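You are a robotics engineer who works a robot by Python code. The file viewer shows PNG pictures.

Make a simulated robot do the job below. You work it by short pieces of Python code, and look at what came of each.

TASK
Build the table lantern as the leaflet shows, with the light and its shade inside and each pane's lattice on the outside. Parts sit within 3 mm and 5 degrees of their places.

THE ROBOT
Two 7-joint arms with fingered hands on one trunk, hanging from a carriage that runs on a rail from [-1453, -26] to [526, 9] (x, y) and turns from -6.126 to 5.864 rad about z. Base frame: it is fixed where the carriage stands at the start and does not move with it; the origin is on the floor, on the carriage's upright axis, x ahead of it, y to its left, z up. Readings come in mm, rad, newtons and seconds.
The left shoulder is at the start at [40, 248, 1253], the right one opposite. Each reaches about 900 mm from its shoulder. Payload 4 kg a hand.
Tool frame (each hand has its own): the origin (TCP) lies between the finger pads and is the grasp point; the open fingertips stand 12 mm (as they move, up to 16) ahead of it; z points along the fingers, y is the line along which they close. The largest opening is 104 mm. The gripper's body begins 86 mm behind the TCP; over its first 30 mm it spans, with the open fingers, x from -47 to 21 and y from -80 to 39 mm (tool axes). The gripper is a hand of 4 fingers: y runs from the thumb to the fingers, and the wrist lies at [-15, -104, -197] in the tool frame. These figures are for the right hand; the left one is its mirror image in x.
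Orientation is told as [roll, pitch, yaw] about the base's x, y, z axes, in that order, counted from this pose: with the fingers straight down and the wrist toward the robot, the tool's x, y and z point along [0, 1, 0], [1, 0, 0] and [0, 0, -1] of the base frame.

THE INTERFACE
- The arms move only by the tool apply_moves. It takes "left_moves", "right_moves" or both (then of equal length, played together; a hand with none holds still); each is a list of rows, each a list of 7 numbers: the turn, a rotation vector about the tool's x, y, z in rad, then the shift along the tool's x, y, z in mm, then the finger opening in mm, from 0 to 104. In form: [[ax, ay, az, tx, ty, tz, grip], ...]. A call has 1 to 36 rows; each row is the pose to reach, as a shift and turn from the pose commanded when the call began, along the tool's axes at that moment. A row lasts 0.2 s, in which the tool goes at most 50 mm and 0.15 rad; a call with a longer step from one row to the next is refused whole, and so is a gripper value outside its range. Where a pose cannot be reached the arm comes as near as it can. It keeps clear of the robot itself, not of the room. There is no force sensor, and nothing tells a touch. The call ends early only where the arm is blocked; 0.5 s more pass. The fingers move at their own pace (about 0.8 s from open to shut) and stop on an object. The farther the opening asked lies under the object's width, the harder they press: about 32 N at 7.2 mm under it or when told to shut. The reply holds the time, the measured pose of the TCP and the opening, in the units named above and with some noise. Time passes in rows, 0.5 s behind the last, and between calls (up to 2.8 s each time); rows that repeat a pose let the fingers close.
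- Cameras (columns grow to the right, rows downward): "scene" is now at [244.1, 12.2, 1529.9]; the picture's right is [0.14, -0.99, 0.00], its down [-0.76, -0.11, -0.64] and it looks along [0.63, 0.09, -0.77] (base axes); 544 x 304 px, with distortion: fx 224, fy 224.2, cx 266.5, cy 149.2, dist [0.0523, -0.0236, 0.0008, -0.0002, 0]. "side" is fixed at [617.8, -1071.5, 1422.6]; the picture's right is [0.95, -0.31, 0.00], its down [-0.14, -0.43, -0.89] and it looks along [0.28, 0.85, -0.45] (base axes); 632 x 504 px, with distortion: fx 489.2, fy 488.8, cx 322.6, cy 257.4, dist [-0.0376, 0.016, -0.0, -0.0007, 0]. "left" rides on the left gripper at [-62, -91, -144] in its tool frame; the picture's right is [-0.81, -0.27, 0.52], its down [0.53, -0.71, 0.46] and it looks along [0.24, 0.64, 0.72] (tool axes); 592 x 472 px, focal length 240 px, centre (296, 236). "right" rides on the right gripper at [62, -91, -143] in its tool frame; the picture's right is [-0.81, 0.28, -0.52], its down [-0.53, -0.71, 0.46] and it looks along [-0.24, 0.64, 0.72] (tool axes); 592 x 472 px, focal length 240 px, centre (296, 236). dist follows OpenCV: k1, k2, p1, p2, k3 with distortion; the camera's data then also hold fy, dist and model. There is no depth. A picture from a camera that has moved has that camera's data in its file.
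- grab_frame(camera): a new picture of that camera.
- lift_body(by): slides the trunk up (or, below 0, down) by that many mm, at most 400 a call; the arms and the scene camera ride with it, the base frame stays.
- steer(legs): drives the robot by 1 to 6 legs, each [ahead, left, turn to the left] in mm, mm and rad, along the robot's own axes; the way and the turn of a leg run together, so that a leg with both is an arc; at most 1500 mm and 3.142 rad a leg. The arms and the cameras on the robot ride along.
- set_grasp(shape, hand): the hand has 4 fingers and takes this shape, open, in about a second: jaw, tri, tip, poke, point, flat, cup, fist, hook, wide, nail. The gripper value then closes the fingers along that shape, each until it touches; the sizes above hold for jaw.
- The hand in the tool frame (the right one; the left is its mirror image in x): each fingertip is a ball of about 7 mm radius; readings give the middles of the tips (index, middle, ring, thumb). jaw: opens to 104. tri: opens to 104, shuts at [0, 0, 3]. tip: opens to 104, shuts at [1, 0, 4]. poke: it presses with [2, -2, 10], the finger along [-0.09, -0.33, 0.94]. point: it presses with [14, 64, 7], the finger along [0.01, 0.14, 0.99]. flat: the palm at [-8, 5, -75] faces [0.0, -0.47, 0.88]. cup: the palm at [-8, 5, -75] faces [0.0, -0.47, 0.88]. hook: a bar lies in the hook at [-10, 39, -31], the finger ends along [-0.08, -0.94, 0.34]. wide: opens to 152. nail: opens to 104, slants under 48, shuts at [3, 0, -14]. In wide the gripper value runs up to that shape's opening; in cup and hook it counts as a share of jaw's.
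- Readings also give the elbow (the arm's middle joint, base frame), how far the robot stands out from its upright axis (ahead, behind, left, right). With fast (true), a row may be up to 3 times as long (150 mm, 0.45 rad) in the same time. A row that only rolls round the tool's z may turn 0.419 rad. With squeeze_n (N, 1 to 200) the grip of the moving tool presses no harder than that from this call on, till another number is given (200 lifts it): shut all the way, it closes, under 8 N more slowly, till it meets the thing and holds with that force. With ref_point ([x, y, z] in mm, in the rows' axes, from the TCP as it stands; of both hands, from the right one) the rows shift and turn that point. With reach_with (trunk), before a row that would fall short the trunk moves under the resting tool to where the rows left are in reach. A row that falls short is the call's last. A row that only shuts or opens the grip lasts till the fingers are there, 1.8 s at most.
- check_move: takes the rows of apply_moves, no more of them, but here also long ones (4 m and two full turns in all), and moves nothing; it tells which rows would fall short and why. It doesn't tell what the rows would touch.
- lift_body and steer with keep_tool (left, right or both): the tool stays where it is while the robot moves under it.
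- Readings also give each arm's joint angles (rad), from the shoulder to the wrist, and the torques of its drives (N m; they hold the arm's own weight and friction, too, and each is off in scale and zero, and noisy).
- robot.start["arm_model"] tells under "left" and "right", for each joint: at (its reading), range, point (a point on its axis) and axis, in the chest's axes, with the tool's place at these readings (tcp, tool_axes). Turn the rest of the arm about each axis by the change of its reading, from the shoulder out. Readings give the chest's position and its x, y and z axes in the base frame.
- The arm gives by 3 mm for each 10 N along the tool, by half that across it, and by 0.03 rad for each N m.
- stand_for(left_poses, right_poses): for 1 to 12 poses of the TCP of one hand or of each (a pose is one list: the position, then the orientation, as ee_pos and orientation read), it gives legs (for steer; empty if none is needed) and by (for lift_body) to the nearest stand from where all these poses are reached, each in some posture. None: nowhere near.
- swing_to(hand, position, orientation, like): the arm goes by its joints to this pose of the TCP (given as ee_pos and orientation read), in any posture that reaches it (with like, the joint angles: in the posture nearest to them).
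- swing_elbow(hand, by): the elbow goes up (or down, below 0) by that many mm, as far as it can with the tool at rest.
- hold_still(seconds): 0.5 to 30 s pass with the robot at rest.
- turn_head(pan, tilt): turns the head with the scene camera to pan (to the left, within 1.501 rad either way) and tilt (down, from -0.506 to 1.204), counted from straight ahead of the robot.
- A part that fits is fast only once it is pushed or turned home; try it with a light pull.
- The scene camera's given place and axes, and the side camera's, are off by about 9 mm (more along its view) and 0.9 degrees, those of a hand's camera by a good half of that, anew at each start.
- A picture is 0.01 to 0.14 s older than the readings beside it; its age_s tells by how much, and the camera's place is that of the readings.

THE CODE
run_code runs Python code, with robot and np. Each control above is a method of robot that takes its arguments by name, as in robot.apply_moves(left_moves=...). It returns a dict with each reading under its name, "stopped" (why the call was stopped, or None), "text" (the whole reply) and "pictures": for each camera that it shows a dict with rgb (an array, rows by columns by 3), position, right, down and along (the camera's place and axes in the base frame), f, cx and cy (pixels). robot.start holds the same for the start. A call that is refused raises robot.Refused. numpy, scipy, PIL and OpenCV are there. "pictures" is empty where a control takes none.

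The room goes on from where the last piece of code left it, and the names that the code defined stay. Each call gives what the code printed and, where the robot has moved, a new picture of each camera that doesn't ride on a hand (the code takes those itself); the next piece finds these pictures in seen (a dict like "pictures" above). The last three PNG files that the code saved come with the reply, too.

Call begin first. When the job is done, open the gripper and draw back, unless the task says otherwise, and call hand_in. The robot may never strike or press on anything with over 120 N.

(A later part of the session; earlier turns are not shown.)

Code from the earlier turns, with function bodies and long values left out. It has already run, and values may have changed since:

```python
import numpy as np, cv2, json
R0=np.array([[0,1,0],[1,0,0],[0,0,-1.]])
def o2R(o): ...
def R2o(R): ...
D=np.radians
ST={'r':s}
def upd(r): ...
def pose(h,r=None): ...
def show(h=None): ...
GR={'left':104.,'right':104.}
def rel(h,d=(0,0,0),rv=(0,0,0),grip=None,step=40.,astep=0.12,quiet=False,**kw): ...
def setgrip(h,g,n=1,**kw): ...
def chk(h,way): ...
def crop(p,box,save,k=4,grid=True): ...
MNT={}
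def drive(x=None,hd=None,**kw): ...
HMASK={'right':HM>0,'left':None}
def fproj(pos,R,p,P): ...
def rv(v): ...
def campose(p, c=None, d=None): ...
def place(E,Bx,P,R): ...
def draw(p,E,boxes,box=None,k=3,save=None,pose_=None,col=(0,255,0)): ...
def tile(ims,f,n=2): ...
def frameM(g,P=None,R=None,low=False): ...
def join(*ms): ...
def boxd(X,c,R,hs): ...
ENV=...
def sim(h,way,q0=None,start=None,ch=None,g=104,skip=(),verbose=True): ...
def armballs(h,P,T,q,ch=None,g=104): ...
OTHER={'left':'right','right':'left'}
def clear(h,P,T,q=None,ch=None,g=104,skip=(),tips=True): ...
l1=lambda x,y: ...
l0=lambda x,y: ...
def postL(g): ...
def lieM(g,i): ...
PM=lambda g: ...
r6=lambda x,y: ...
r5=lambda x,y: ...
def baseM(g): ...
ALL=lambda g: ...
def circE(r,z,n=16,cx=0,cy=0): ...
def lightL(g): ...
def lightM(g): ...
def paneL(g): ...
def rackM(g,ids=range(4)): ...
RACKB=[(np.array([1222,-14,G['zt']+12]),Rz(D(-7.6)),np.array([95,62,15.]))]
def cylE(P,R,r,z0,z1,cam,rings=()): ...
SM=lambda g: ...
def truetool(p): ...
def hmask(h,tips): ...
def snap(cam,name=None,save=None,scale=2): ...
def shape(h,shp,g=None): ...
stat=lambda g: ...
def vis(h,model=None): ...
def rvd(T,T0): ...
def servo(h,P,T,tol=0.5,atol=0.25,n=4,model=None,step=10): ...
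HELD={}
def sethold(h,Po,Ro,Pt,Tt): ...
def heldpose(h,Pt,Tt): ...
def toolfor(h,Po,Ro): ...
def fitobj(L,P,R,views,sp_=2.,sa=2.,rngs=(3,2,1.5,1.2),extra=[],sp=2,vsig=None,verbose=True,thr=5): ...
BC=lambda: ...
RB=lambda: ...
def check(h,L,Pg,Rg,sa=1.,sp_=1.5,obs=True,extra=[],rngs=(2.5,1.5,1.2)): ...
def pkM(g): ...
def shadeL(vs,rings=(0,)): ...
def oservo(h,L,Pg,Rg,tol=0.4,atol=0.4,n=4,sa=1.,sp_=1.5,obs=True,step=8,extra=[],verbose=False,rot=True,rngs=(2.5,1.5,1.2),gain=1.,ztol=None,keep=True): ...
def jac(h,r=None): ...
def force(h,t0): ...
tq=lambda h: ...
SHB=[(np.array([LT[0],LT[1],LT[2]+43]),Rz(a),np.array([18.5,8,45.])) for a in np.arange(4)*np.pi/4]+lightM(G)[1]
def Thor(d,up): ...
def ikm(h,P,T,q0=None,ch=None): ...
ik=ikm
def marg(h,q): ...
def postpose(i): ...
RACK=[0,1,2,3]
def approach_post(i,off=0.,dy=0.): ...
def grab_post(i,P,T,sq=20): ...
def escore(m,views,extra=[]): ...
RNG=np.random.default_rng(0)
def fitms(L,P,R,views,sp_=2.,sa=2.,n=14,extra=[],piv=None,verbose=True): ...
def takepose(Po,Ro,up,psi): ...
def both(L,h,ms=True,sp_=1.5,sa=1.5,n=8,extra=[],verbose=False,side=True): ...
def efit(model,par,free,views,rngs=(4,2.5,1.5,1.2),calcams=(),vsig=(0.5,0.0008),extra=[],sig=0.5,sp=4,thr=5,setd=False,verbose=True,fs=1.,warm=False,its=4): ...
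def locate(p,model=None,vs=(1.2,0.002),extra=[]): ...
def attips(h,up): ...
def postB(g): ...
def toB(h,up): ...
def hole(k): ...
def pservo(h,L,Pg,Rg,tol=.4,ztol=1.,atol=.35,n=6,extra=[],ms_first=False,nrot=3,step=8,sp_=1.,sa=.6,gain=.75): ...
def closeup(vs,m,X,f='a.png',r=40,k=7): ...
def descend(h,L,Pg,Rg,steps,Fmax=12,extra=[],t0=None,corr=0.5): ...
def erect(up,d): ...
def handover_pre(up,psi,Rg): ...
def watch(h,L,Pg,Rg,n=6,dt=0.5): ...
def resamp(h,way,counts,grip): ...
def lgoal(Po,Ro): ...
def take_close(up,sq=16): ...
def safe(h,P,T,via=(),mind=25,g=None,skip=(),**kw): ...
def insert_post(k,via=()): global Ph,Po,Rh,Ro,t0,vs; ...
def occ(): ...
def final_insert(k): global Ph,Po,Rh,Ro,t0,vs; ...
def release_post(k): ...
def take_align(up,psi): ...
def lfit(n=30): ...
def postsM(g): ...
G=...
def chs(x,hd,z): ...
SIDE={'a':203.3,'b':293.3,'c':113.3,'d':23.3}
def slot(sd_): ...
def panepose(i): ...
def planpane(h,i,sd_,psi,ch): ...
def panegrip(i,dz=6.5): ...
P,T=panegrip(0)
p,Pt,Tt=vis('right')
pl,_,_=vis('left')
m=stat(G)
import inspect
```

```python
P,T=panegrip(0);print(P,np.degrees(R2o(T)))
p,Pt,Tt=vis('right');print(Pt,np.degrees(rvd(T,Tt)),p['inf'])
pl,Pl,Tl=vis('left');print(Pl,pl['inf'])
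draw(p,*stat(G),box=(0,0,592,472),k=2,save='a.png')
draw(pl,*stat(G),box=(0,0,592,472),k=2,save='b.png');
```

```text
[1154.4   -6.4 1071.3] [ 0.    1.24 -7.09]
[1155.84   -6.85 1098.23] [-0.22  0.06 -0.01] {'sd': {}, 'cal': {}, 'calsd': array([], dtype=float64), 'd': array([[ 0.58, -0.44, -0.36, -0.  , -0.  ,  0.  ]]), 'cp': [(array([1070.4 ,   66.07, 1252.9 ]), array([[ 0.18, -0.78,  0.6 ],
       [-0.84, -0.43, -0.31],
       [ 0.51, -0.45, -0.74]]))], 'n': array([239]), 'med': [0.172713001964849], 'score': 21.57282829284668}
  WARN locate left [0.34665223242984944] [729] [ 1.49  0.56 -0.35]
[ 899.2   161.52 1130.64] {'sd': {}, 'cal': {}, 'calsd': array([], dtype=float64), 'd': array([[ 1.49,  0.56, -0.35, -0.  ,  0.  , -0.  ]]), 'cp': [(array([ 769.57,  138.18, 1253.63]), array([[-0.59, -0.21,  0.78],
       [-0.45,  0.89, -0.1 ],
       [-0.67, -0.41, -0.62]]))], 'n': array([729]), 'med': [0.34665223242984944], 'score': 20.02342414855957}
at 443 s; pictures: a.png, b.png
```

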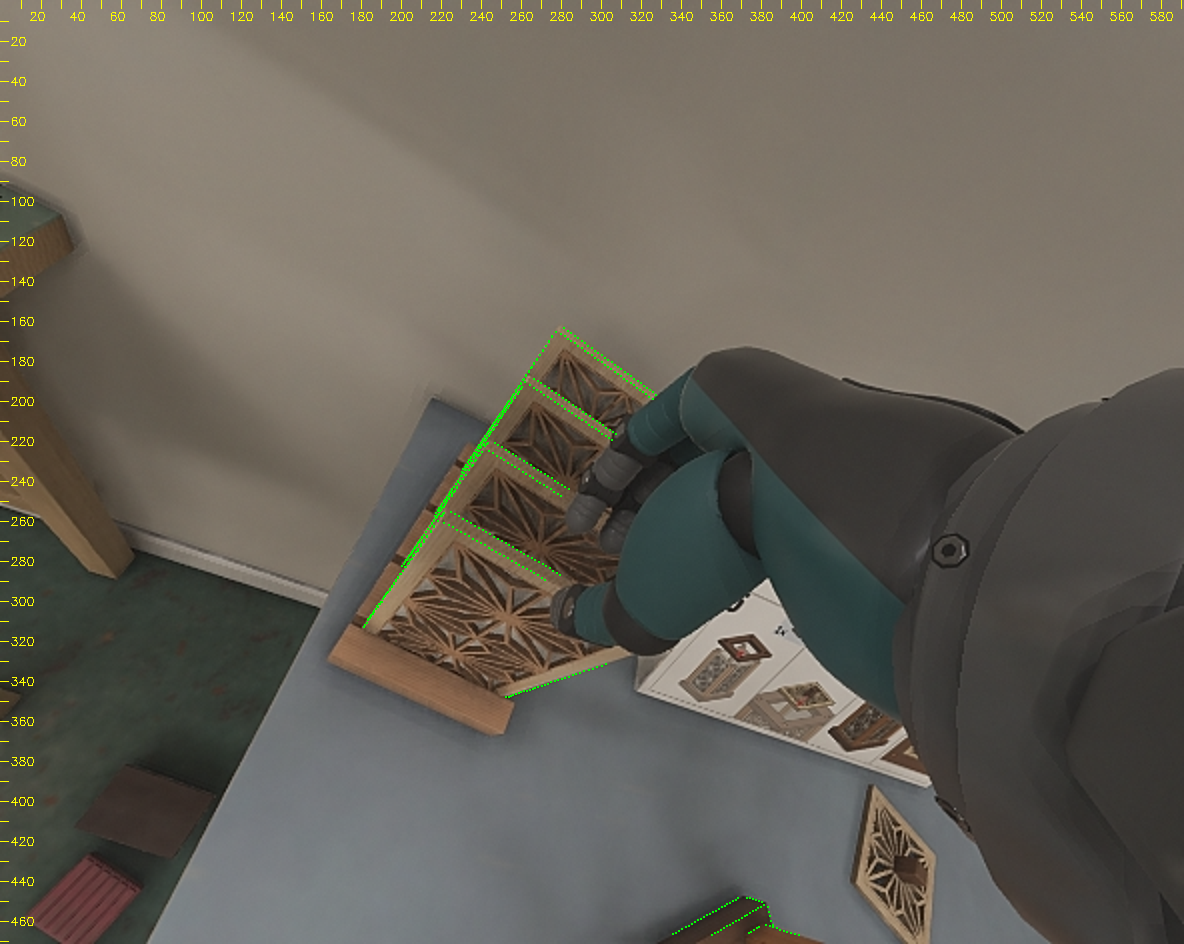

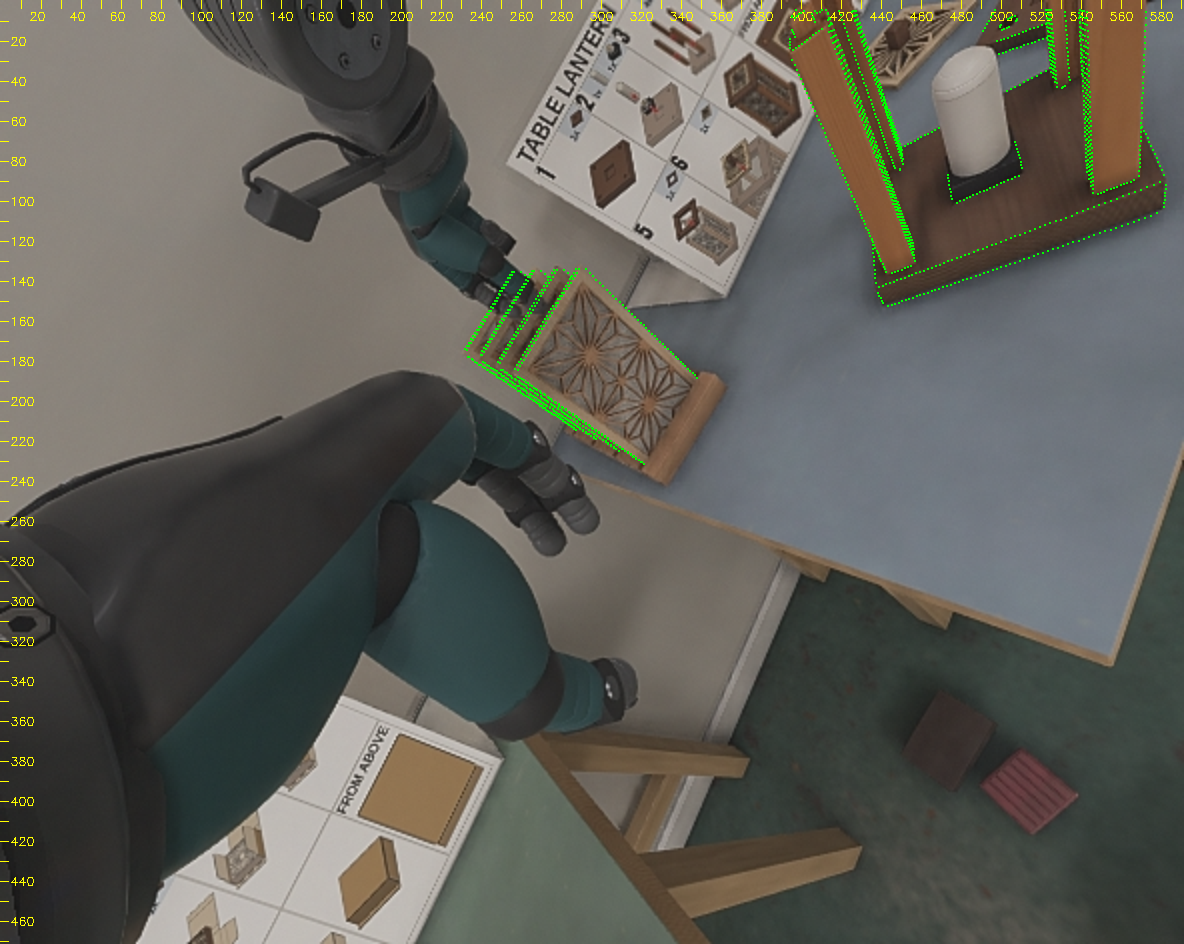

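```python
e=P-Pt;rel('right',e+[0,0,10],rvd(T,Tt),step=8)
p,Pt,Tt=servo('right',P+[0,0,10],T,tol=.7,n=2)
rel('right',P-Pt,step=5)
p,Pt,Tt=servo('right',P,T,tol=.6,n=3)
print(ST['r']['right_fingertips'])
pl,Pl,Tl=vis('left')
closeup([p,pl],stat(G),P,'a.png',r=60,k=6)
```

```text
right at [1152.8   -6.1 1082. ] err [ 0.67  0.55 -0.13] [ 0.37  0.21 -0.02] open 22.9 t 443.7
 servo [ 0.6   0.95 -0.14] [0.34 0.07 0.03] [256] [0.21]
 servo [-0.31  0.43  0.82] [-0.13  0.04  0.03] [251] [0.18]
 servo [0.09 0.4  0.84] [-0.2   0.07  0.02] [253] [0.16]
right at [1154.4   -4.6 1073.1] err [-1.01 -0.7  -1.16] [0. 0. 0.] open 22.9 t 445.6
 servo [ 0.14 -0.4  -0.36] [-0.17 -0.04 -0.01] [252] [0.2]
[[8.1, 18.3, 4.3], [-9.0, 18.0, 4.0], [-25.7, -6.6, -56.5], [1.0, -19.0, 3.1]]
  WARN locate left [0.3417792363879188] [711] [ 1.4   0.78 -0.32]
at 446 s; pictures: scene, side
```

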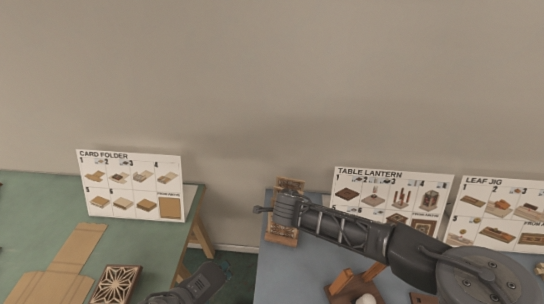

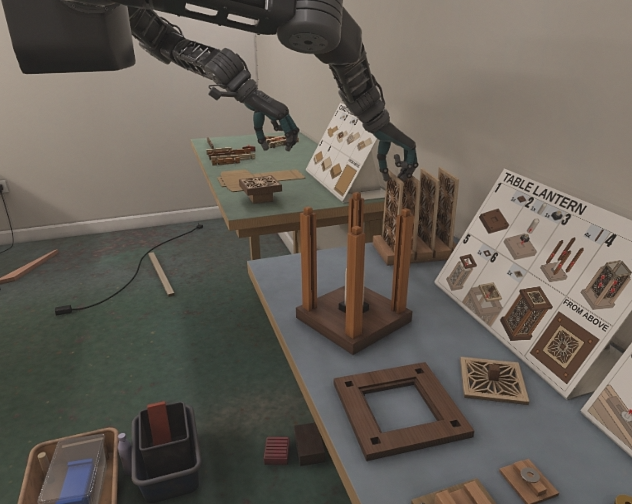

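```python
ps=snap('side')
ims=[]
for v in [p,pl,ps]:
    u=fproj(*campose(v),v,P);ims.append(crop(v,[int(u[0]-50),int(u[1]-50),int(u[0]+50),int(u[1]+50)],None,6))
tile(ims,'a.png',3)
```

```text
at 446 s; pictures: a.png
```

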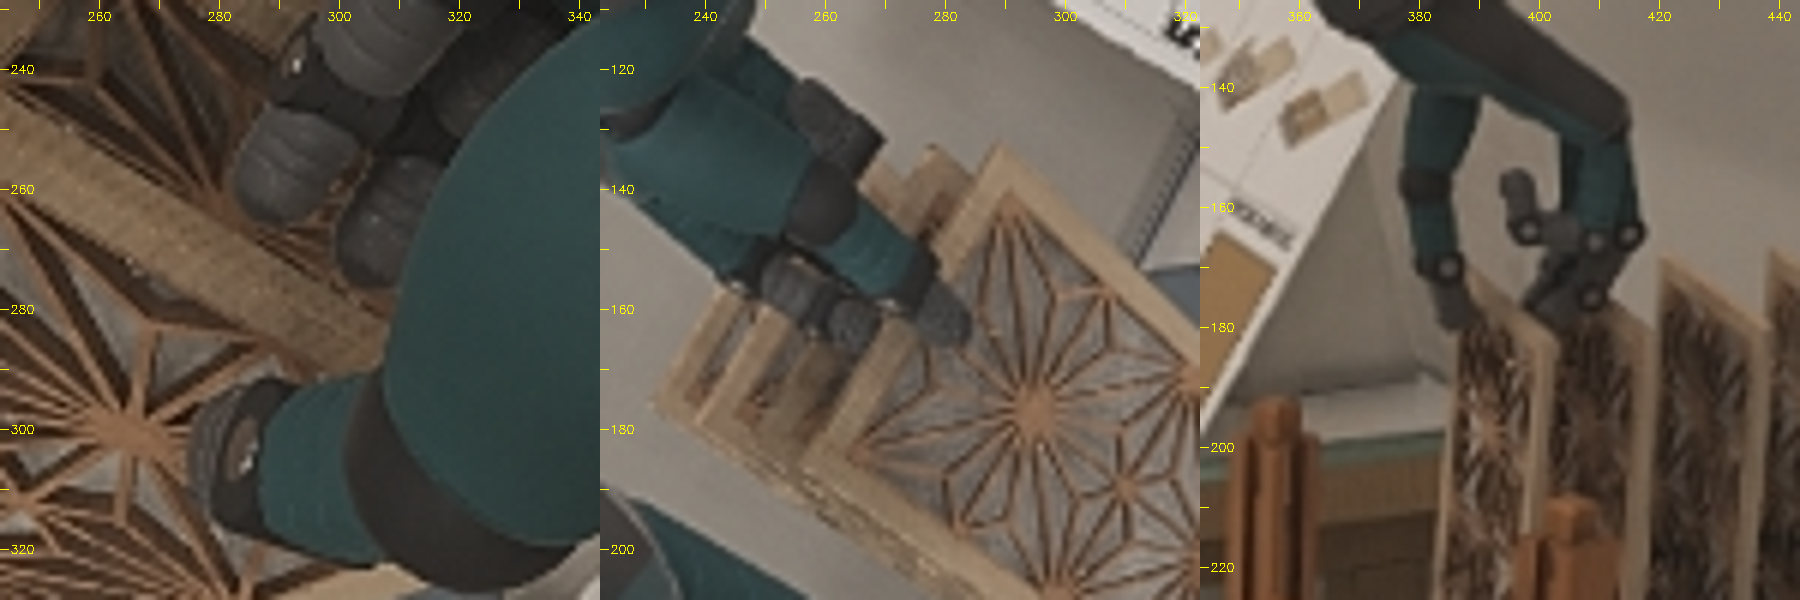

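```python
RACK.remove(0)
setgrip('right',12,squeeze_n=8);
t0=tq('right')
setgrip('right',0,n=2,squeeze_n=8);
print(force('right',t0))
LP=paneL(G)
p,Pt,Tt=vis('right');sethold('right',*panepose(0),Pt,Tt)
vs,Po,Ro,(Pt,Tt),_=both(LP,'right',ms=True,n=4,extra=RACKB,verbose=True)
print(Po,np.degrees(rvd(Ro,panepose(0)[1])),HELD['right'][0],Pt)
closeup(vs,place(*LP,Po,Ro),Po-[0,0,40],'a.png',r=100,k=3)
```

```text
right open 14.1 tips [[8.7, 13.3, 3.8], [-8.8, 13.5, 4.2], [-24.2, -7.2, -54.6], [0.3, -11.7, 2.0]]
right open 3.6 tips [[8.2, 7.2, 2.9], [-7.8, 6.6, 4.1], [-24.9, -7.6, -58.5], [0.1, -10.5, 3.8]]
[ 0.04 -0.08  0.06]
  WARN locate left [0.36613799356584675] [667] [-0.04  1.97  0.69]
scores [70.57 70.1  68.46 66.85] [20.78 23.97 25.82]
x=0.20(0.40) y=0.26(0.24) z=0.01(0.47) a=-0.11(0.16) b=-0.05(0.25) c=-0.22(0.31)
n [ 95 117  78] med [0.52 0.34 0.29]
[1157.09   -3.94 1072.87] [-0.84  0.33 -2.59] [ 2.68  1.97 -1.75] [1154.76   -6.35 1071.15]
at 448 s; pictures: scene, side, a.png
```

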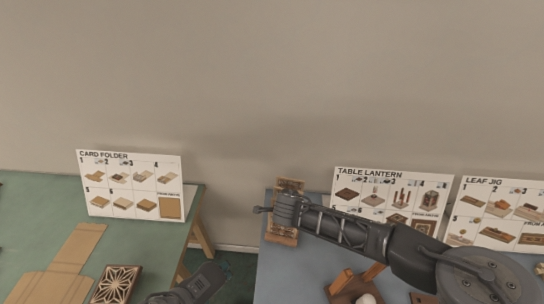

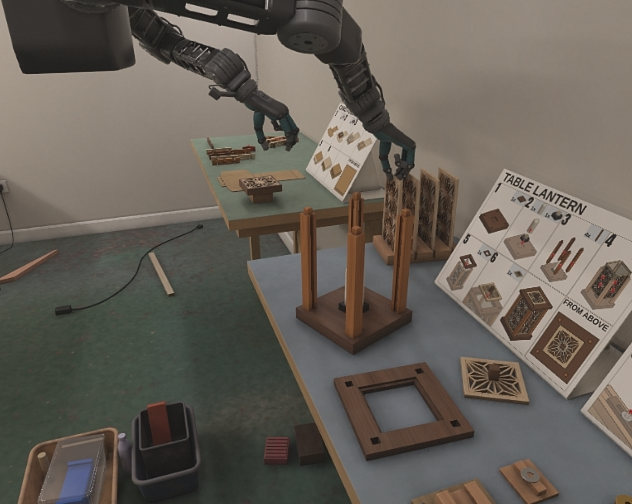

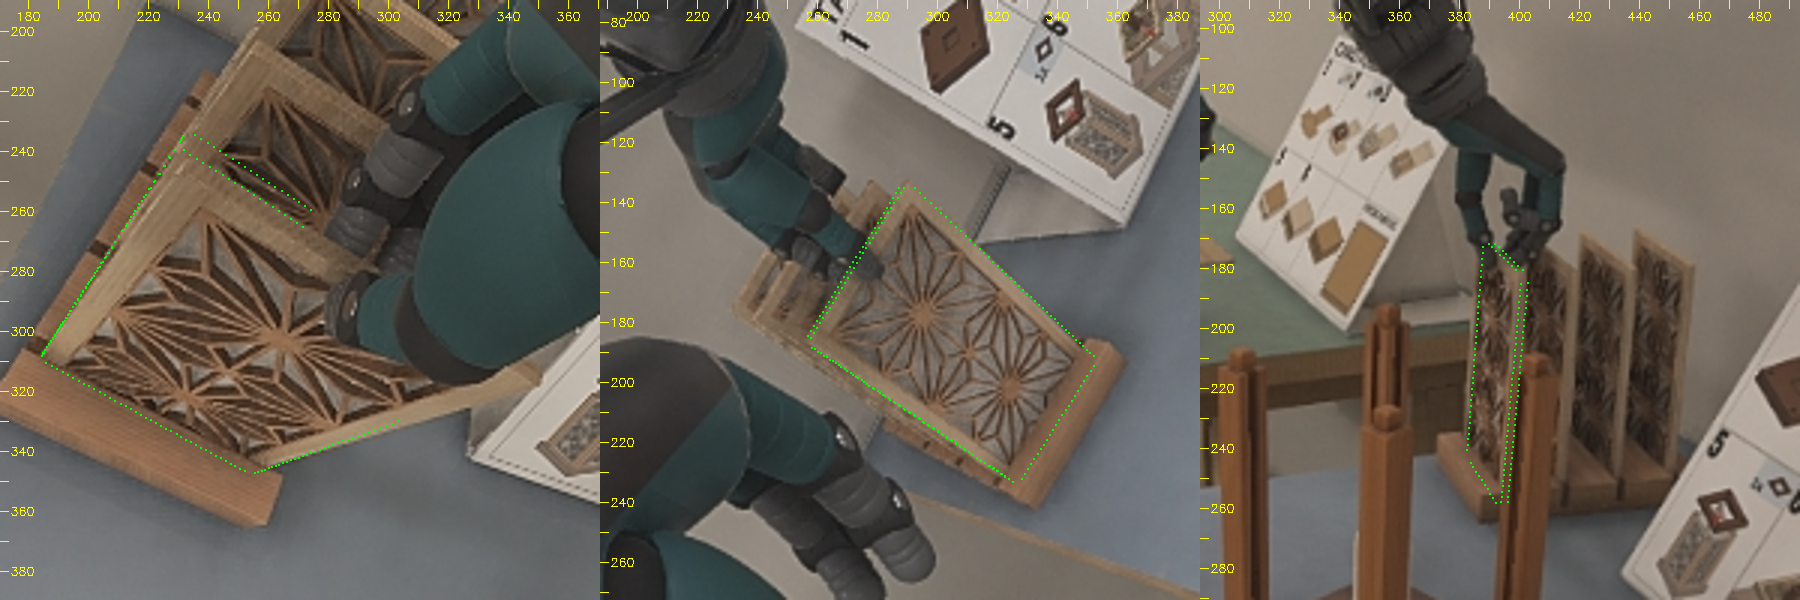

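```python
Rp=panepose(0)[1]
rel('right',Rp[:,2]*12,step=4);print(force('right',t0))
rel('right',Rp[:,2]*30,step=8);print(force('right',t0),ST['r']['right_fingertips'])
p,Pt,Tt=vis('right');pl,_,_=vis('left');ps=snap('side');vs=[p,pl,ps]
HELD['right']=(np.array([0,-1.8,-2.8]),R0.T)
Po,Ro=heldpose('right',Pt,Tt)
closeup(vs,place(*LP,Po,Ro),Po-[0,0,70],'a.png',r=100,k=3)
```

```text
right at [1153.9   -3.2 1084.3] err [ 0.76 -1.43  0.5 ] [-0.11  0.01 -0.11] open 2.9 t 449.1
[ 1.29  0.63 -1.7 ]
right at [1155.7   -5.7 1114.9] err [-1.16  2.42 -0.61] [-0.    0.    0.11] open 2.9 t 450.3
[ 0.56  0.14 -0.87] [[7.9, 6.1, 4.1], [-8.3, 5.0, 3.1], [-25.1, -5.0, -65.7], [1.0, -10.1, 3.6]]
  WARN locate left [0.33977321772148783] [659] [1.4  1.13 0.5 ]
at 450 s; pictures: scene, side, a.png
```

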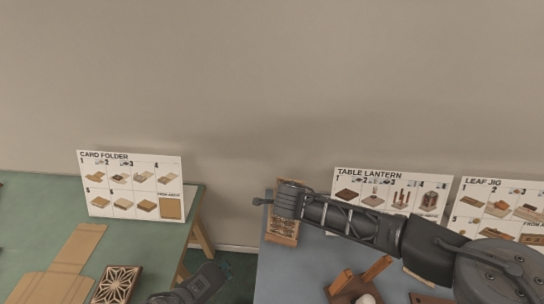

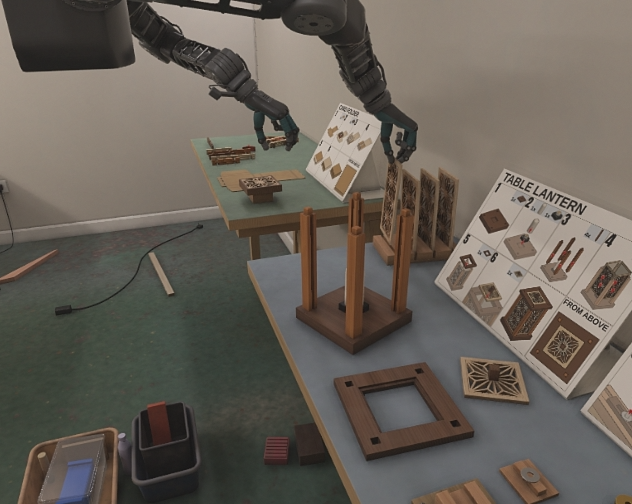

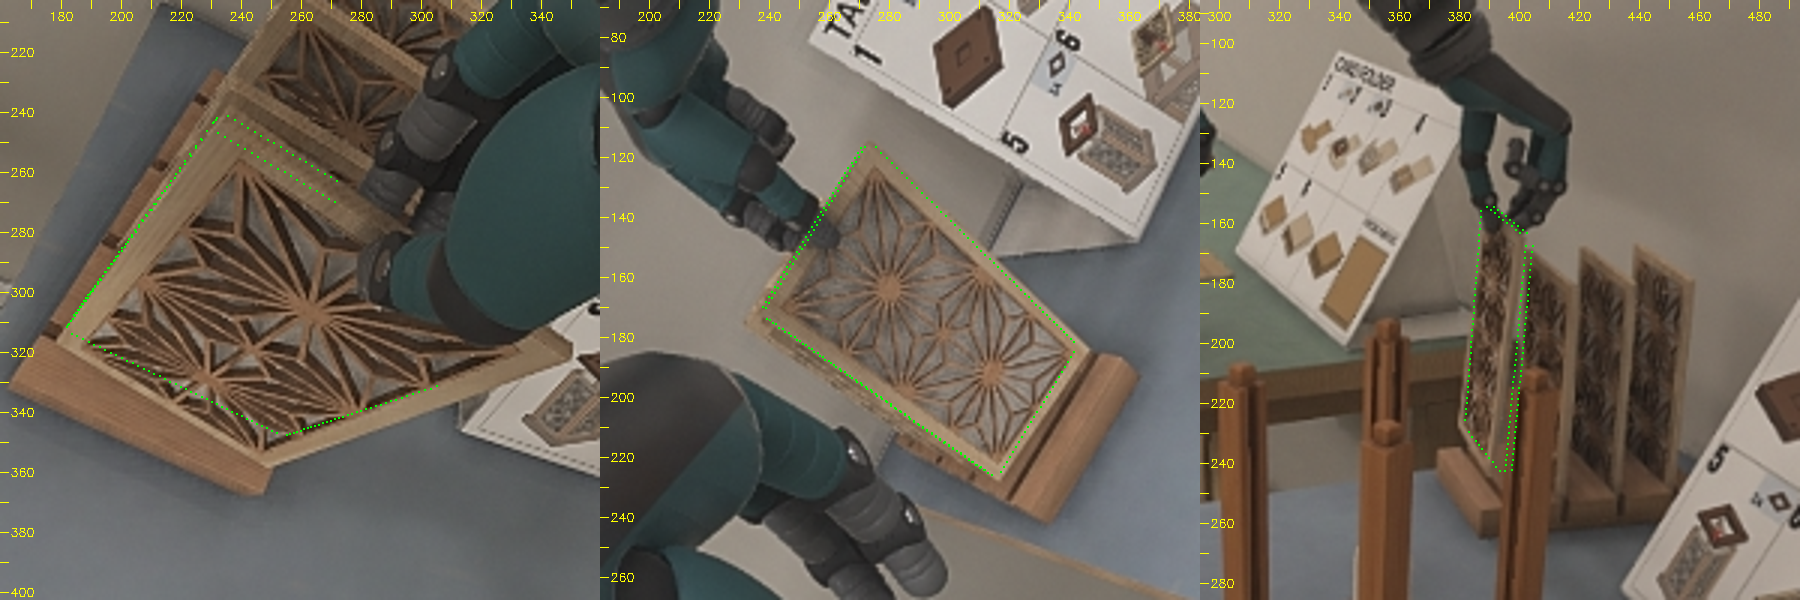

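```python
def pane_m(g,P,R): return place(*paneL(g),P,R)
Po,Ro=heldpose('right',Pt,Tt);Ro=rv(Ro[:,1]*D(3))@Ro
Po,Ro=fitms(LP,Po,Ro,vs,sp_=1,sa=1.2,n=10,piv=Pt,extra=RACKB)
g=dict(G);g.update(x=0.,y=0.,z=0.,a=0.,b=0.,c=0.)
PRf=lambda g:(Po+np.array([g['x'],g['y'],g['z']]),rv(D([g['a'],g['b'],g['c']]))@Ro)
g,inf=efit(lambda g:pane_m(g,*PRf(g)),g,dict(x=1,y=1,z=1,a=1,b=1,c=1,qw=2,qh=5,qt=1),vs,rngs=(4,3,2,1.2),extra=RACKB,sp=2)
P1,R1=PRf(g);print(P1,np.degrees(rvd(R1,Tt@R0.T)),Tt.T@(P1-Pt))
closeup(vs,pane_m(g,P1,R1),Po-[0,0,70],'a.png',r=100,k=3)
```

```text
scores [68.17 68.04 68.   67.96 67.89 67.6  66.81 65.58 61.37 60.77] [23.22 24.85 20.1 ]
x=-0.01(0.25) y=-0.01(0.21) z=0.06(0.31) a=-0.06(0.11) b=0.00(0.09) c=0.12(0.21)
n [145 158  89] med [0.17 0.22 0.6 ]
x=-0.51(0.51) y=-0.46(0.42) z=-0.43(0.53) a=0.33(0.10) b=-0.07(0.14) c=-0.97(0.23) qw=112.21(0.35) qh=206.46(0.82) qt=4.17(0.28)
n [207 237 136] med [0.15 0.21 0.18]
[1152.17   -5.23 1117.98] [ 0.29  2.62 -5.65] [ 0.77 -4.   -3.63]
at 450 s; pictures: a.png
```

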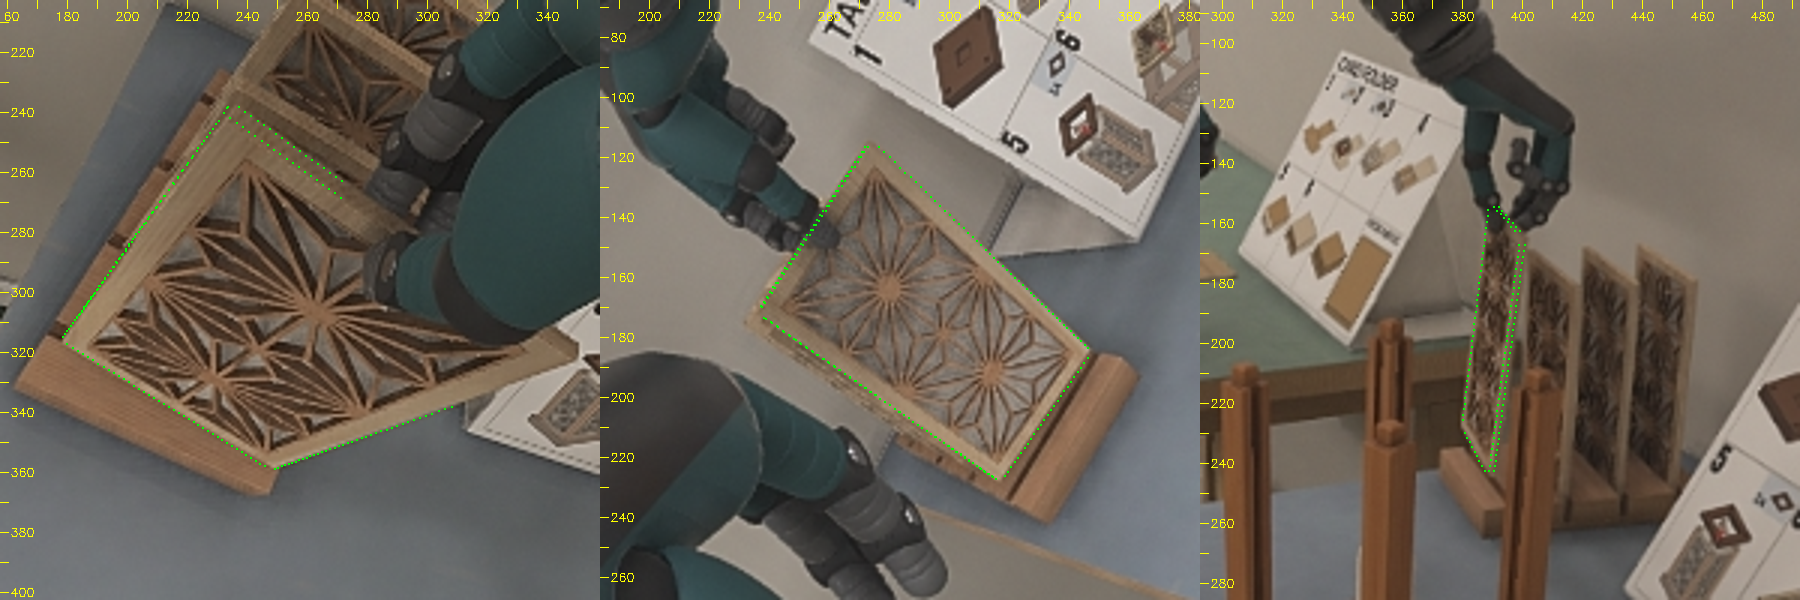

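```python
sethold('right',P1,R1,Pt,Tt)
print(ENV.keys(),SIDE)
```

```text
dict_keys(['table', 'rack', 'leaf', 'wall', 'table2', 'shade', 'base', 'post2', 'post3', 'post1', 'post4']) {'a': 203.3, 'b': 293.3, 'c': 113.3, 'd': 23.3}
at 450 s; pictures: none, as the robot has not moved
```

```python
Pc,Tc=pose('right')
safe('right',[1050,-10,1150],Tc,via=[(Pc+[-10,0,30],None)],g=10,skip=('rack',),step=20)
print(ST['r']['right_fingertips'])
vs,Po,Ro,(Pt,Tt),_=both(LP,'right',ms=True,sp_=1,sa=1.5,n=8,extra=RACKB,verbose=True)
g=dict(G);g.update(x=0.,y=0.,z=0.,a=0.,b=0.,c=0.)
g,inf=efit(lambda g:pane_m(g,*PRf(g)),g,dict(x=1,y=1,z=1,a=1,b=1,c=1,qw=2,qh=5,qt=1),vs,rngs=(3,2,1.2),extra=RACKB,sp=2)
P1,R1=PRf(g);print(P1,np.degrees(rvd(R1,Tt@R0.T)),Tt.T@(P1-Pt))
closeup(vs,pane_m(g,P1,R1),Po-[0,0,90],'a.png',r=100,k=3)
```

```text
right at [1049.8   -9.5 1150.3] err [ 0.2 -0.5 -0.3] [ 0.06 -0.01 -0.  ] open 2.2 t 452.1
[[8.5, 7.3, 4.2], [-9.7, 5.3, 3.4], [-24.7, -4.5, -64.6], [-0.8, -10.0, 3.7]]
  WARN locate left [0.34819628884027415] [651] [1.58 1.17 0.09]
scores [72.79 72.71 72.66 72.65 72.64 72.64 72.44 69.08] [27.72 26.22 18.85]
x=-0.04(0.22) y=-0.04(0.23) z=-0.32(0.22) a=-0.01(0.11) b=-0.03(0.09) c=0.03(0.19)
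n [110 201  89] med [0.15 0.18 0.42]
x=-1.32(0.50) y=-0.20(0.44) z=0.27(0.51) a=-0.36(0.10) b=-0.68(0.13) c=-0.01(0.21) qw=113.98(0.36) qh=208.51(0.87) qt=4.63(0.29)
n [152 305 141] med [0.33 0.17 0.29]
[1047.51  -10.24 1152.29] [-1.76  0.51 -6.17] [-0.62 -3.87 -2.48]
at 452 s; pictures: scene, side, a.png
```

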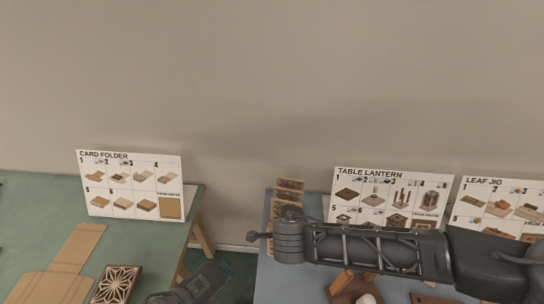

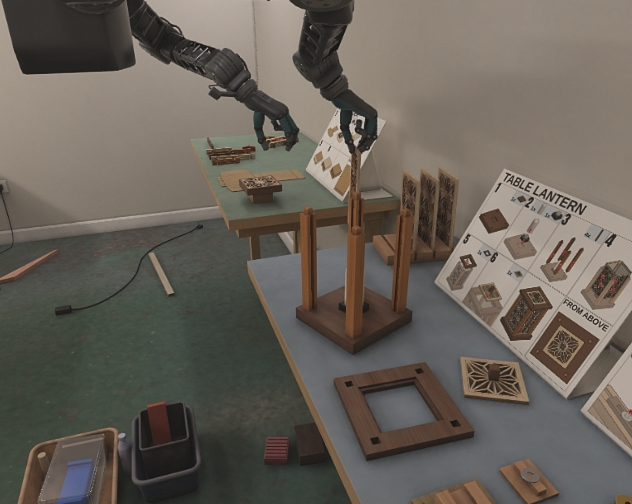

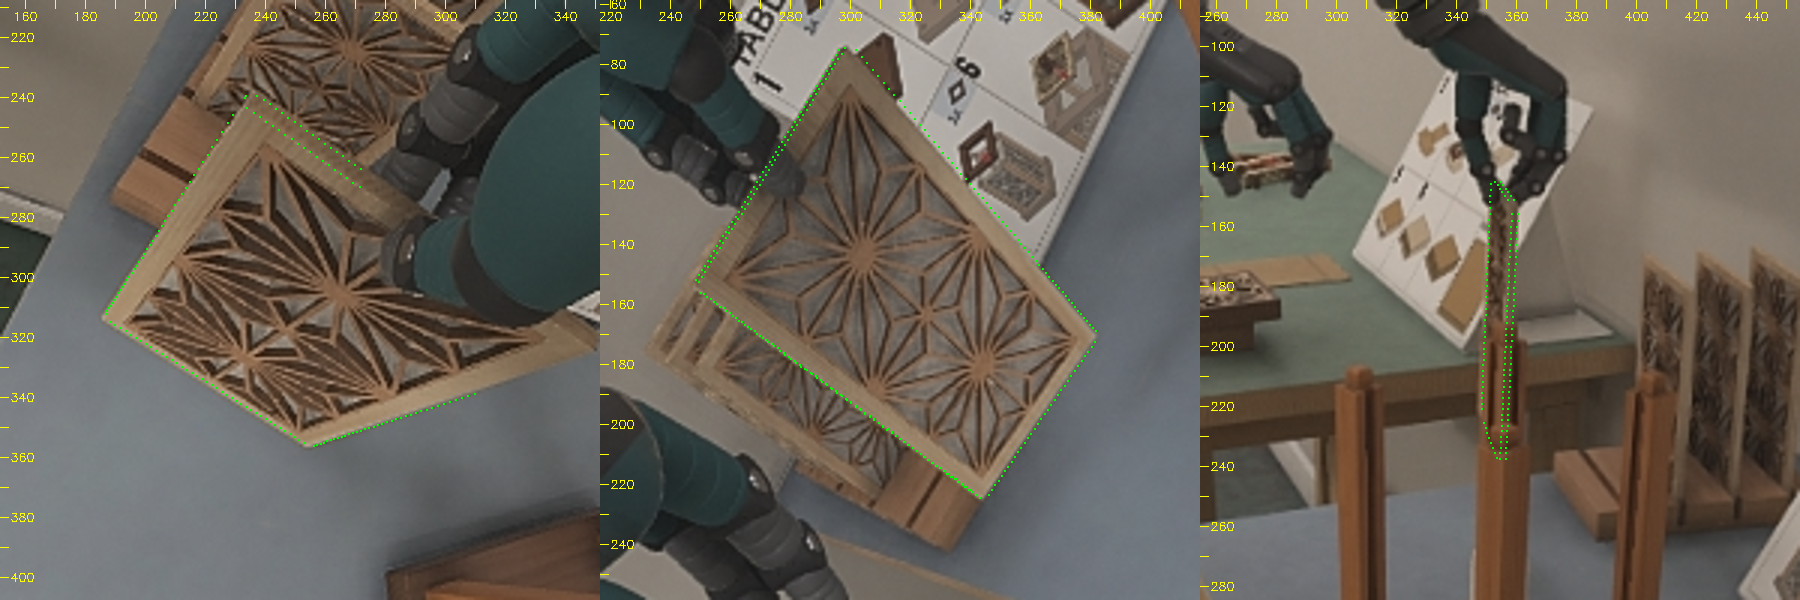

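```python
G['qw']=113.;G['qh']=207.;G['qt']=5.6;LP=paneL(G)
sethold('right',P1,R1,Pt,Tt)
def meas(h,n=3,extra=[],side=False,sa=1.):
    vs,Po,Ro,(Pt,Tt),_=both(LP,h,ms=True,sp_=.7,sa=sa,n=n,extra=extra,side=side)
    a,b=HELD[h];print('inhand top',a,'bottom',a-b[:,2]*G['qh'],'rot',np.degrees(rvd(b,R0.T)),'open',ST['r'][h+'_opening'],'t',ST['r']['time_s'])
    return vs,Po,Ro
import io,contextlib
for k in range(3):
    vs,Po,Ro=meas('right');upd(robot.hold_still(seconds=.7))
rel('right',[3,0,0],step=3,quiet=True);vs,Po,Ro=meas('right')
rel('right',[0,3,0],step=3,quiet=True);vs,Po,Ro=meas('right')
rel('right',[0,0,10],step=5,quiet=True);vs,Po,Ro=meas('right')
closeup(vs,place(*LP,Po,Ro),Po-[0,0,90],'a.png',r=100,k=4)
```

```text
WARN locate left [0.33808823863212856] [648] [1.43 1.22 0.2 ]
inhand top [ 0.06 -2.99 -3.16] bottom [ -5.55  -6.02 203.74] rot [ 0.75 -1.6   6.15] open 2.2 t 452.1
  WARN locate left [0.363737121544411] [645] [ 1.23  0.97 -0.29]
inhand top [ 0.08 -3.15 -2.51] bottom [ -6.55  -4.37 204.38] rot [ 0.22 -1.86  7.08] open 1.9 t 452.8
  WARN locate left [0.360163509230277] [650] [ 1.14  1.01 -0.3 ]
inhand top [-0.01 -3.03 -2.57] bottom [ -6.49  -5.75 204.31] rot [ 0.64 -1.84  6.91] open 2.6 t 453.5
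  WARN locate left [0.37471462371391695] [654] [ 0.92  0.79 -0.55]
inhand top [ 0.49 -3.19 -2.97] bottom [ -6.24  -5.84 203.9 ] rot [ 0.62 -1.91  7.05] open 2.6 t 454.6
  WARN locate left [0.36610335626171797] [651] [ 1.08  0.81 -0.69]
inhand top [ 0.53 -3.35 -2.88] bottom [ -6.42  -5.46 203.99] rot [ 0.47 -1.96  6.93] open 2.6 t 455.2
  WARN locate left [0.359242355689431] [650] [ 1.08  0.7  -0.76]
inhand top [-0.76  0.45 -2.85] bottom [ -5.89  -5.42 204.01] rot [ 1.51 -1.54  8.62] open 2.6 t 455.9
at 456 s; pictures: scene, side
```

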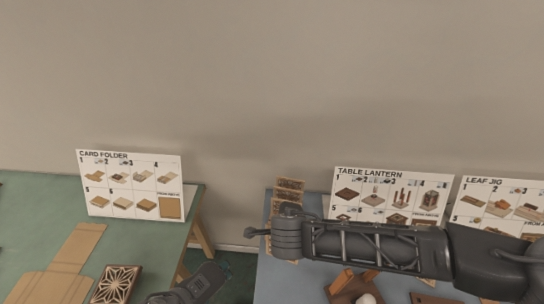

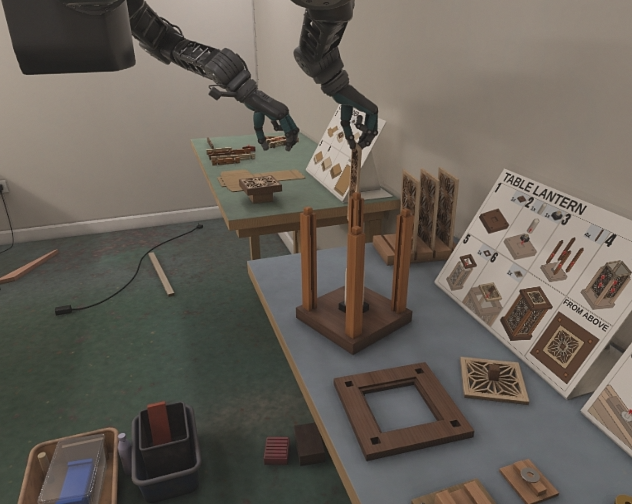

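```python
HELD['right']=(np.array([0.3,-3.15,-2.85]),rv(D([0.55,-1.9,6.95]))@R0.T)
def panegoal(s,h):   # pane pose with its foot h above the base
    Ps,Rs=slot(s);return Ps+[0,0,G['qh']+h-1],Rs
SHO=G['pl']+1   # shoulder height above the base
Pg,Rg=panegoal('b',SHO+35);P,T=toolfor('right',Pg,Rg);print(P,np.degrees(R2o(T)))
Pc,Tc=pose('right')
way=[([1050,-10,1345],Tc),([1040,-150,1345],o2R(D([0,0,55]))),(P,T)]
sim('right',way,g=10);chk('right',way);
sim('right',way+[(P-[0,0,240],T)],g=10,skip=('post2','post3'))
```

```text
[ 968.75 -330.76 1334.69] [  1.86  -0.66 120.27]
sim right ikerr 0.0 (104.8, 'other hand6', 'hand10') q [ 1.96  1.13 -2.    1.56  2.38 -1.62 -1.7 ]
every row is in reach
right fingertips at the last pose, as now bent (base frame): [[957.0, -330.0, 1331.0], [974.0, -323.0, 1332.0], [995.0, -322.0, 1399.0], [974.0, -340.0, 1332.0]]
sim right ikerr 0.0 (79.8, 'post1', 'hand6') q [ 1.5   0.99 -2.07  1.36  2.34 -1.25 -2.01]
at 456 s; pictures: scene, side
```

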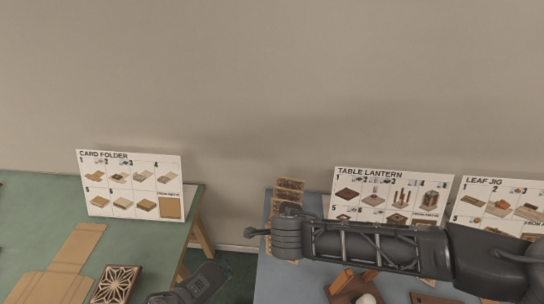

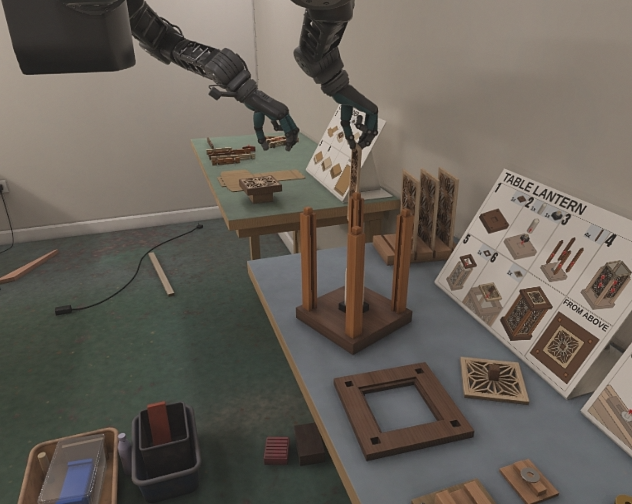

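```python
way=[([1050,-10,1355],Tc),([1040,-150,1355],o2R(D([0,0,55])))]
safe('right',P+[0,0,15],T,via=way,g=10,step=20,astep=.07)
print(ST['r']['right_fingertips'])
p,Pt,Tt=vis('right');ps=snap('side')
Po,Ro=fitms(LP,*heldpose('right',Pt,Tt),[p,ps],sp_=.7,sa=1.5,n=8,piv=Pt);sethold('right',Po,Ro,Pt,Tt)
a,b=HELD['right'];print(a,a-b[:,2]*G['qh'],np.degrees(rvd(b,R0.T)))
tile([draw(v,*join(place(*LP,Po,Ro),stat(G)),box=bx,k=3) for v,bx in[(p,(130,190,430,470)),(ps,(230,30,480,310))]],'a.png',2)
```

```text
right at [ 969.3 -332.7 1347.8] err [-0.55  1.94  1.89] [-0.11  0.03  0.01] open 3.7 t 465.4
[[8.5, 7.3, 4.2], [-9.7, 5.3, 3.4], [-24.7, -4.5, -64.6], [0.0, -11.9, 3.0]]
  WARN locate right [0.26471106433940494] [502] [0.26 0.8  0.04]
scores [51.84 48.72 48.62 48.44 46.36 46.2  46.04 39.16] [26.09 25.75]
x=0.05(0.20) y=-0.02(0.23) z=0.00(0.27) a=0.00(0.10) b=0.02(0.11) c=-0.02(0.16)
n [111 165] med [0.1  0.19]
[-1.28 -2.73 -2.71] [ -6.38  -9.79 204.1 ] [ 1.89 -1.5   5.16]
at 465 s; pictures: scene, side, a.png
```

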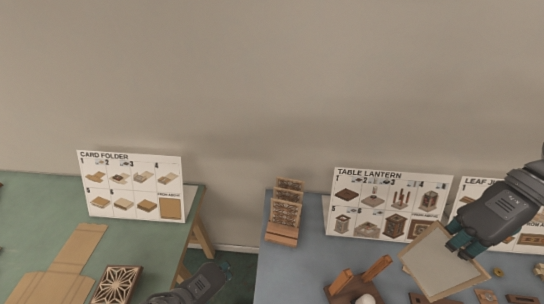

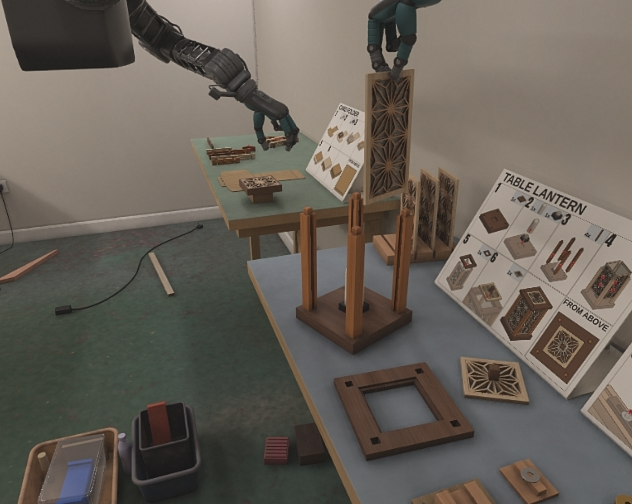

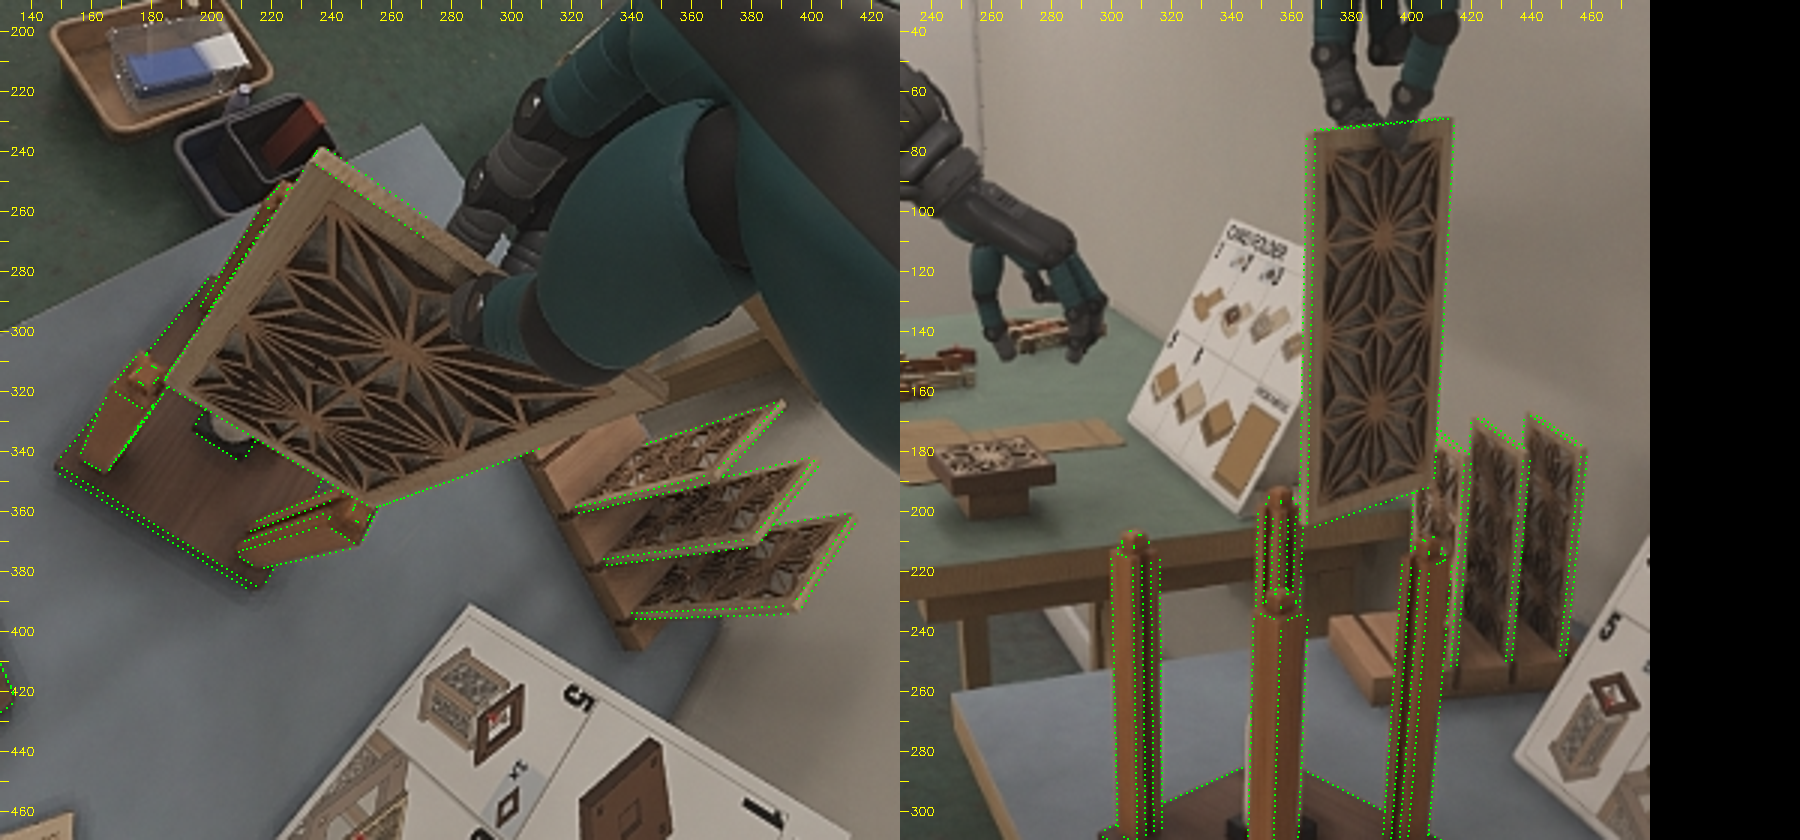

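```python
def camof(h,P,T): t,M=MNT[h];return P+T@t,T@M
def visible(h,P,T,X,m=12):
    c,M=camof(h,P,T);Q=(np.array(X)-c)@M
    if (Q[:,2]<30).any(): return False
    u=Q[:,:2]/Q[:,2:]*239.7+[296,236]
    if (u<m).any() or (u[:,0]>592-m).any() or (u[:,1]>472-m).any(): return False
    ui=u.astype(int);return not HMASK[h][ui[:,1],ui[:,0]].any()
def observers(h,X,Cfun,future=[],n=3000,ch=None,keep=5,mind=45,rp=(-35,35),yaw=(-120,120),q0=None,cols=[]):
    out=[];o=OTHER[h]
    fut=[armballs(o,Pf,Tf,qf,ch,10) for Pf,Tf,qf in future]
    for i in range(n):
        o_=np.array([RNG.uniform(*rp),RNG.uniform(*rp),RNG.uniform(*yaw)]);T=o2R(D(o_));C=Cfun();P=C-T@MNT[h][0]
        if not visible(h,P,T,X): continue
        Xb,rad,nm=armballs(h,P,T,None,ch,GR[h]) if False else (None,None,None)
        if min(boxd(P[None],*b)[0] for b in ENV.values())<mind+35: continue
        out.append((np.abs(o_[:2]).sum(),P,T,o_,C))
    out.sort(key=lambda a:a[0]);res=[]
    for _,P,T,o_,C in out[:120]:
        q,e=ik(h,P,T,q0,ch)
        if e>1 or marg(h,q)[0]<.2: continue
        w=clear(h,P,T,q,ch,GR[h],skip=('other',))
        Xb,rad,nm=armballs(h,P,T,q,ch,GR[h]);d=min([(np.linalg.norm(Xb[:,None]-f[0][None],axis=2)-rad[:,None]-f[1][None]).min() for f in fut]+[(boxd(Xb,*b)-rad).min() for b in cols]+[999])
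        if w[0]<mind or d<mind: continue
        res.append((P,T,o_,C));print(len(res)-1,'P',P.round(),'o',o_.round(),'cam',C.round(),w,round(d),marg(h,q))
        if len(res)>=keep: break
    print(len(out),'candidates');return res
print(ENV['post2'],ENV['rack'])
Ps,Rs=slot('b');top=Ps+[0,0,SHO-1]
X=[top+Rs[:,1]*y+[0,0,z] for y in(-80,0,80) for z in(-150,0,120)]
Pr,Tr=pose('right');qr=ST['r']['right_joint angles'];qr2,_=ik('right',Pr-[0,0,255],Tr)
fut=[(Pr,Tr,qr),(Pr-[0,0,255],Tr,qr2),(Pr-[0,0,130],Tr,ik('right',Pr-[0,0,130],Tr)[0])]
def Cf(): 
    return top+Rs[:,0]*RNG.uniform(60,150)+np.array([-.918,-.396,0])*RNG.uniform(150,230)+[0,0,RNG.uniform(90,190)]
obs=observers('left',X,Cf,fut,n=6000)
```

```text
(array([1028.96, -308.26,  998.12]), array([[-0.4 , -0.92,  0.  ],
       [ 0.92, -0.4 ,  0.  ],
       [ 0.  ,  0.  ,  1.  ]]), array([ 11.,  11., 110.])) (array([1224.,  -15.,  967.]), array([[ 0.99,  0.12,  0.  ],
       [-0.12,  0.99, -0.  ],
       [-0.  ,  0.  ,  1.  ]]), array([ 76.,  58., 108.]))
23 candidates
at 465 s; pictures: none, as the robot has not moved
```

```python
X=[top+Rs[:,1]*y+[0,0,z] for y in(-78,0,78) for z in(-120,0,60)]
def Cf(): 
    return top+Rs[:,0]*RNG.uniform(60,260)+np.array([-.918,-.396,0])*RNG.uniform(80,280)+[0,0,RNG.uniform(90,240)]
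obs=observers('left',X,Cf,fut,n=12000,keep=10,rp=(-45,45),mind=40)
```

```text
0 P [ 866. -126. 1148.] o [  0.  -4. -17.] cam [ 751. -157. 1284.] (81.9, 'post1', 'hand0') 126 (0.39, 6)
1 P [ 890. -157. 1178.] o [ -2.  -4. -32.] cam [ 774. -152. 1316.] (73.5, 'post1', 'hand1') 84 (0.53, 2)
2 P [ 923. -176. 1191.] o [  5.  -3. -35.] cam [ 800. -180. 1323.] (73.5, 'post1', 'hand1') 46 (0.42, 2)
3 P [ 805. -184. 1175.] o [ -7.   2. -30.] cam [ 708. -182. 1328.] (64.2, 'post4', 'hand0') 103 (0.42, 2)
4 P [ 773. -178. 1084.] o [ -5.  -4. -10.] cam [ 665. -209. 1225.] (52.7, 'post4', 'hand4') 142 (0.37, 2)
5 P [ 817. -185. 1174.] o [  2.   7. -37.] cam [ 718. -196. 1325.] (56.8, 'post4', 'hand0') 84 (0.35, 2)
6 P [ 848. -234. 1197.] o [ -3.  -6. -22.] cam [ 729. -245. 1333.] (78.9, 'post4', 'hand1') 47 (0.24, 2)
7 P [ 896. -105. 1189.] o [  0.  -9. -12.] cam [ 772. -143. 1315.] (104.5, 'post1', 'hand0') 139 (0.36, 6)
8 P [ 810. -184. 1154.] o [ -1.  -9. -18.] cam [ 685. -206. 1283.] (51.6, 'post4', 'hand0') 112 (0.31, 6)
9 P [ 868. -139. 1122.] o [ -1. -11. -22.] cam [ 736. -152. 1245.] (68.0, 'post1', 'hand0') 115 (0.55, 6)
584 candidates
at 465 s; pictures: none, as the robot has not moved
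```

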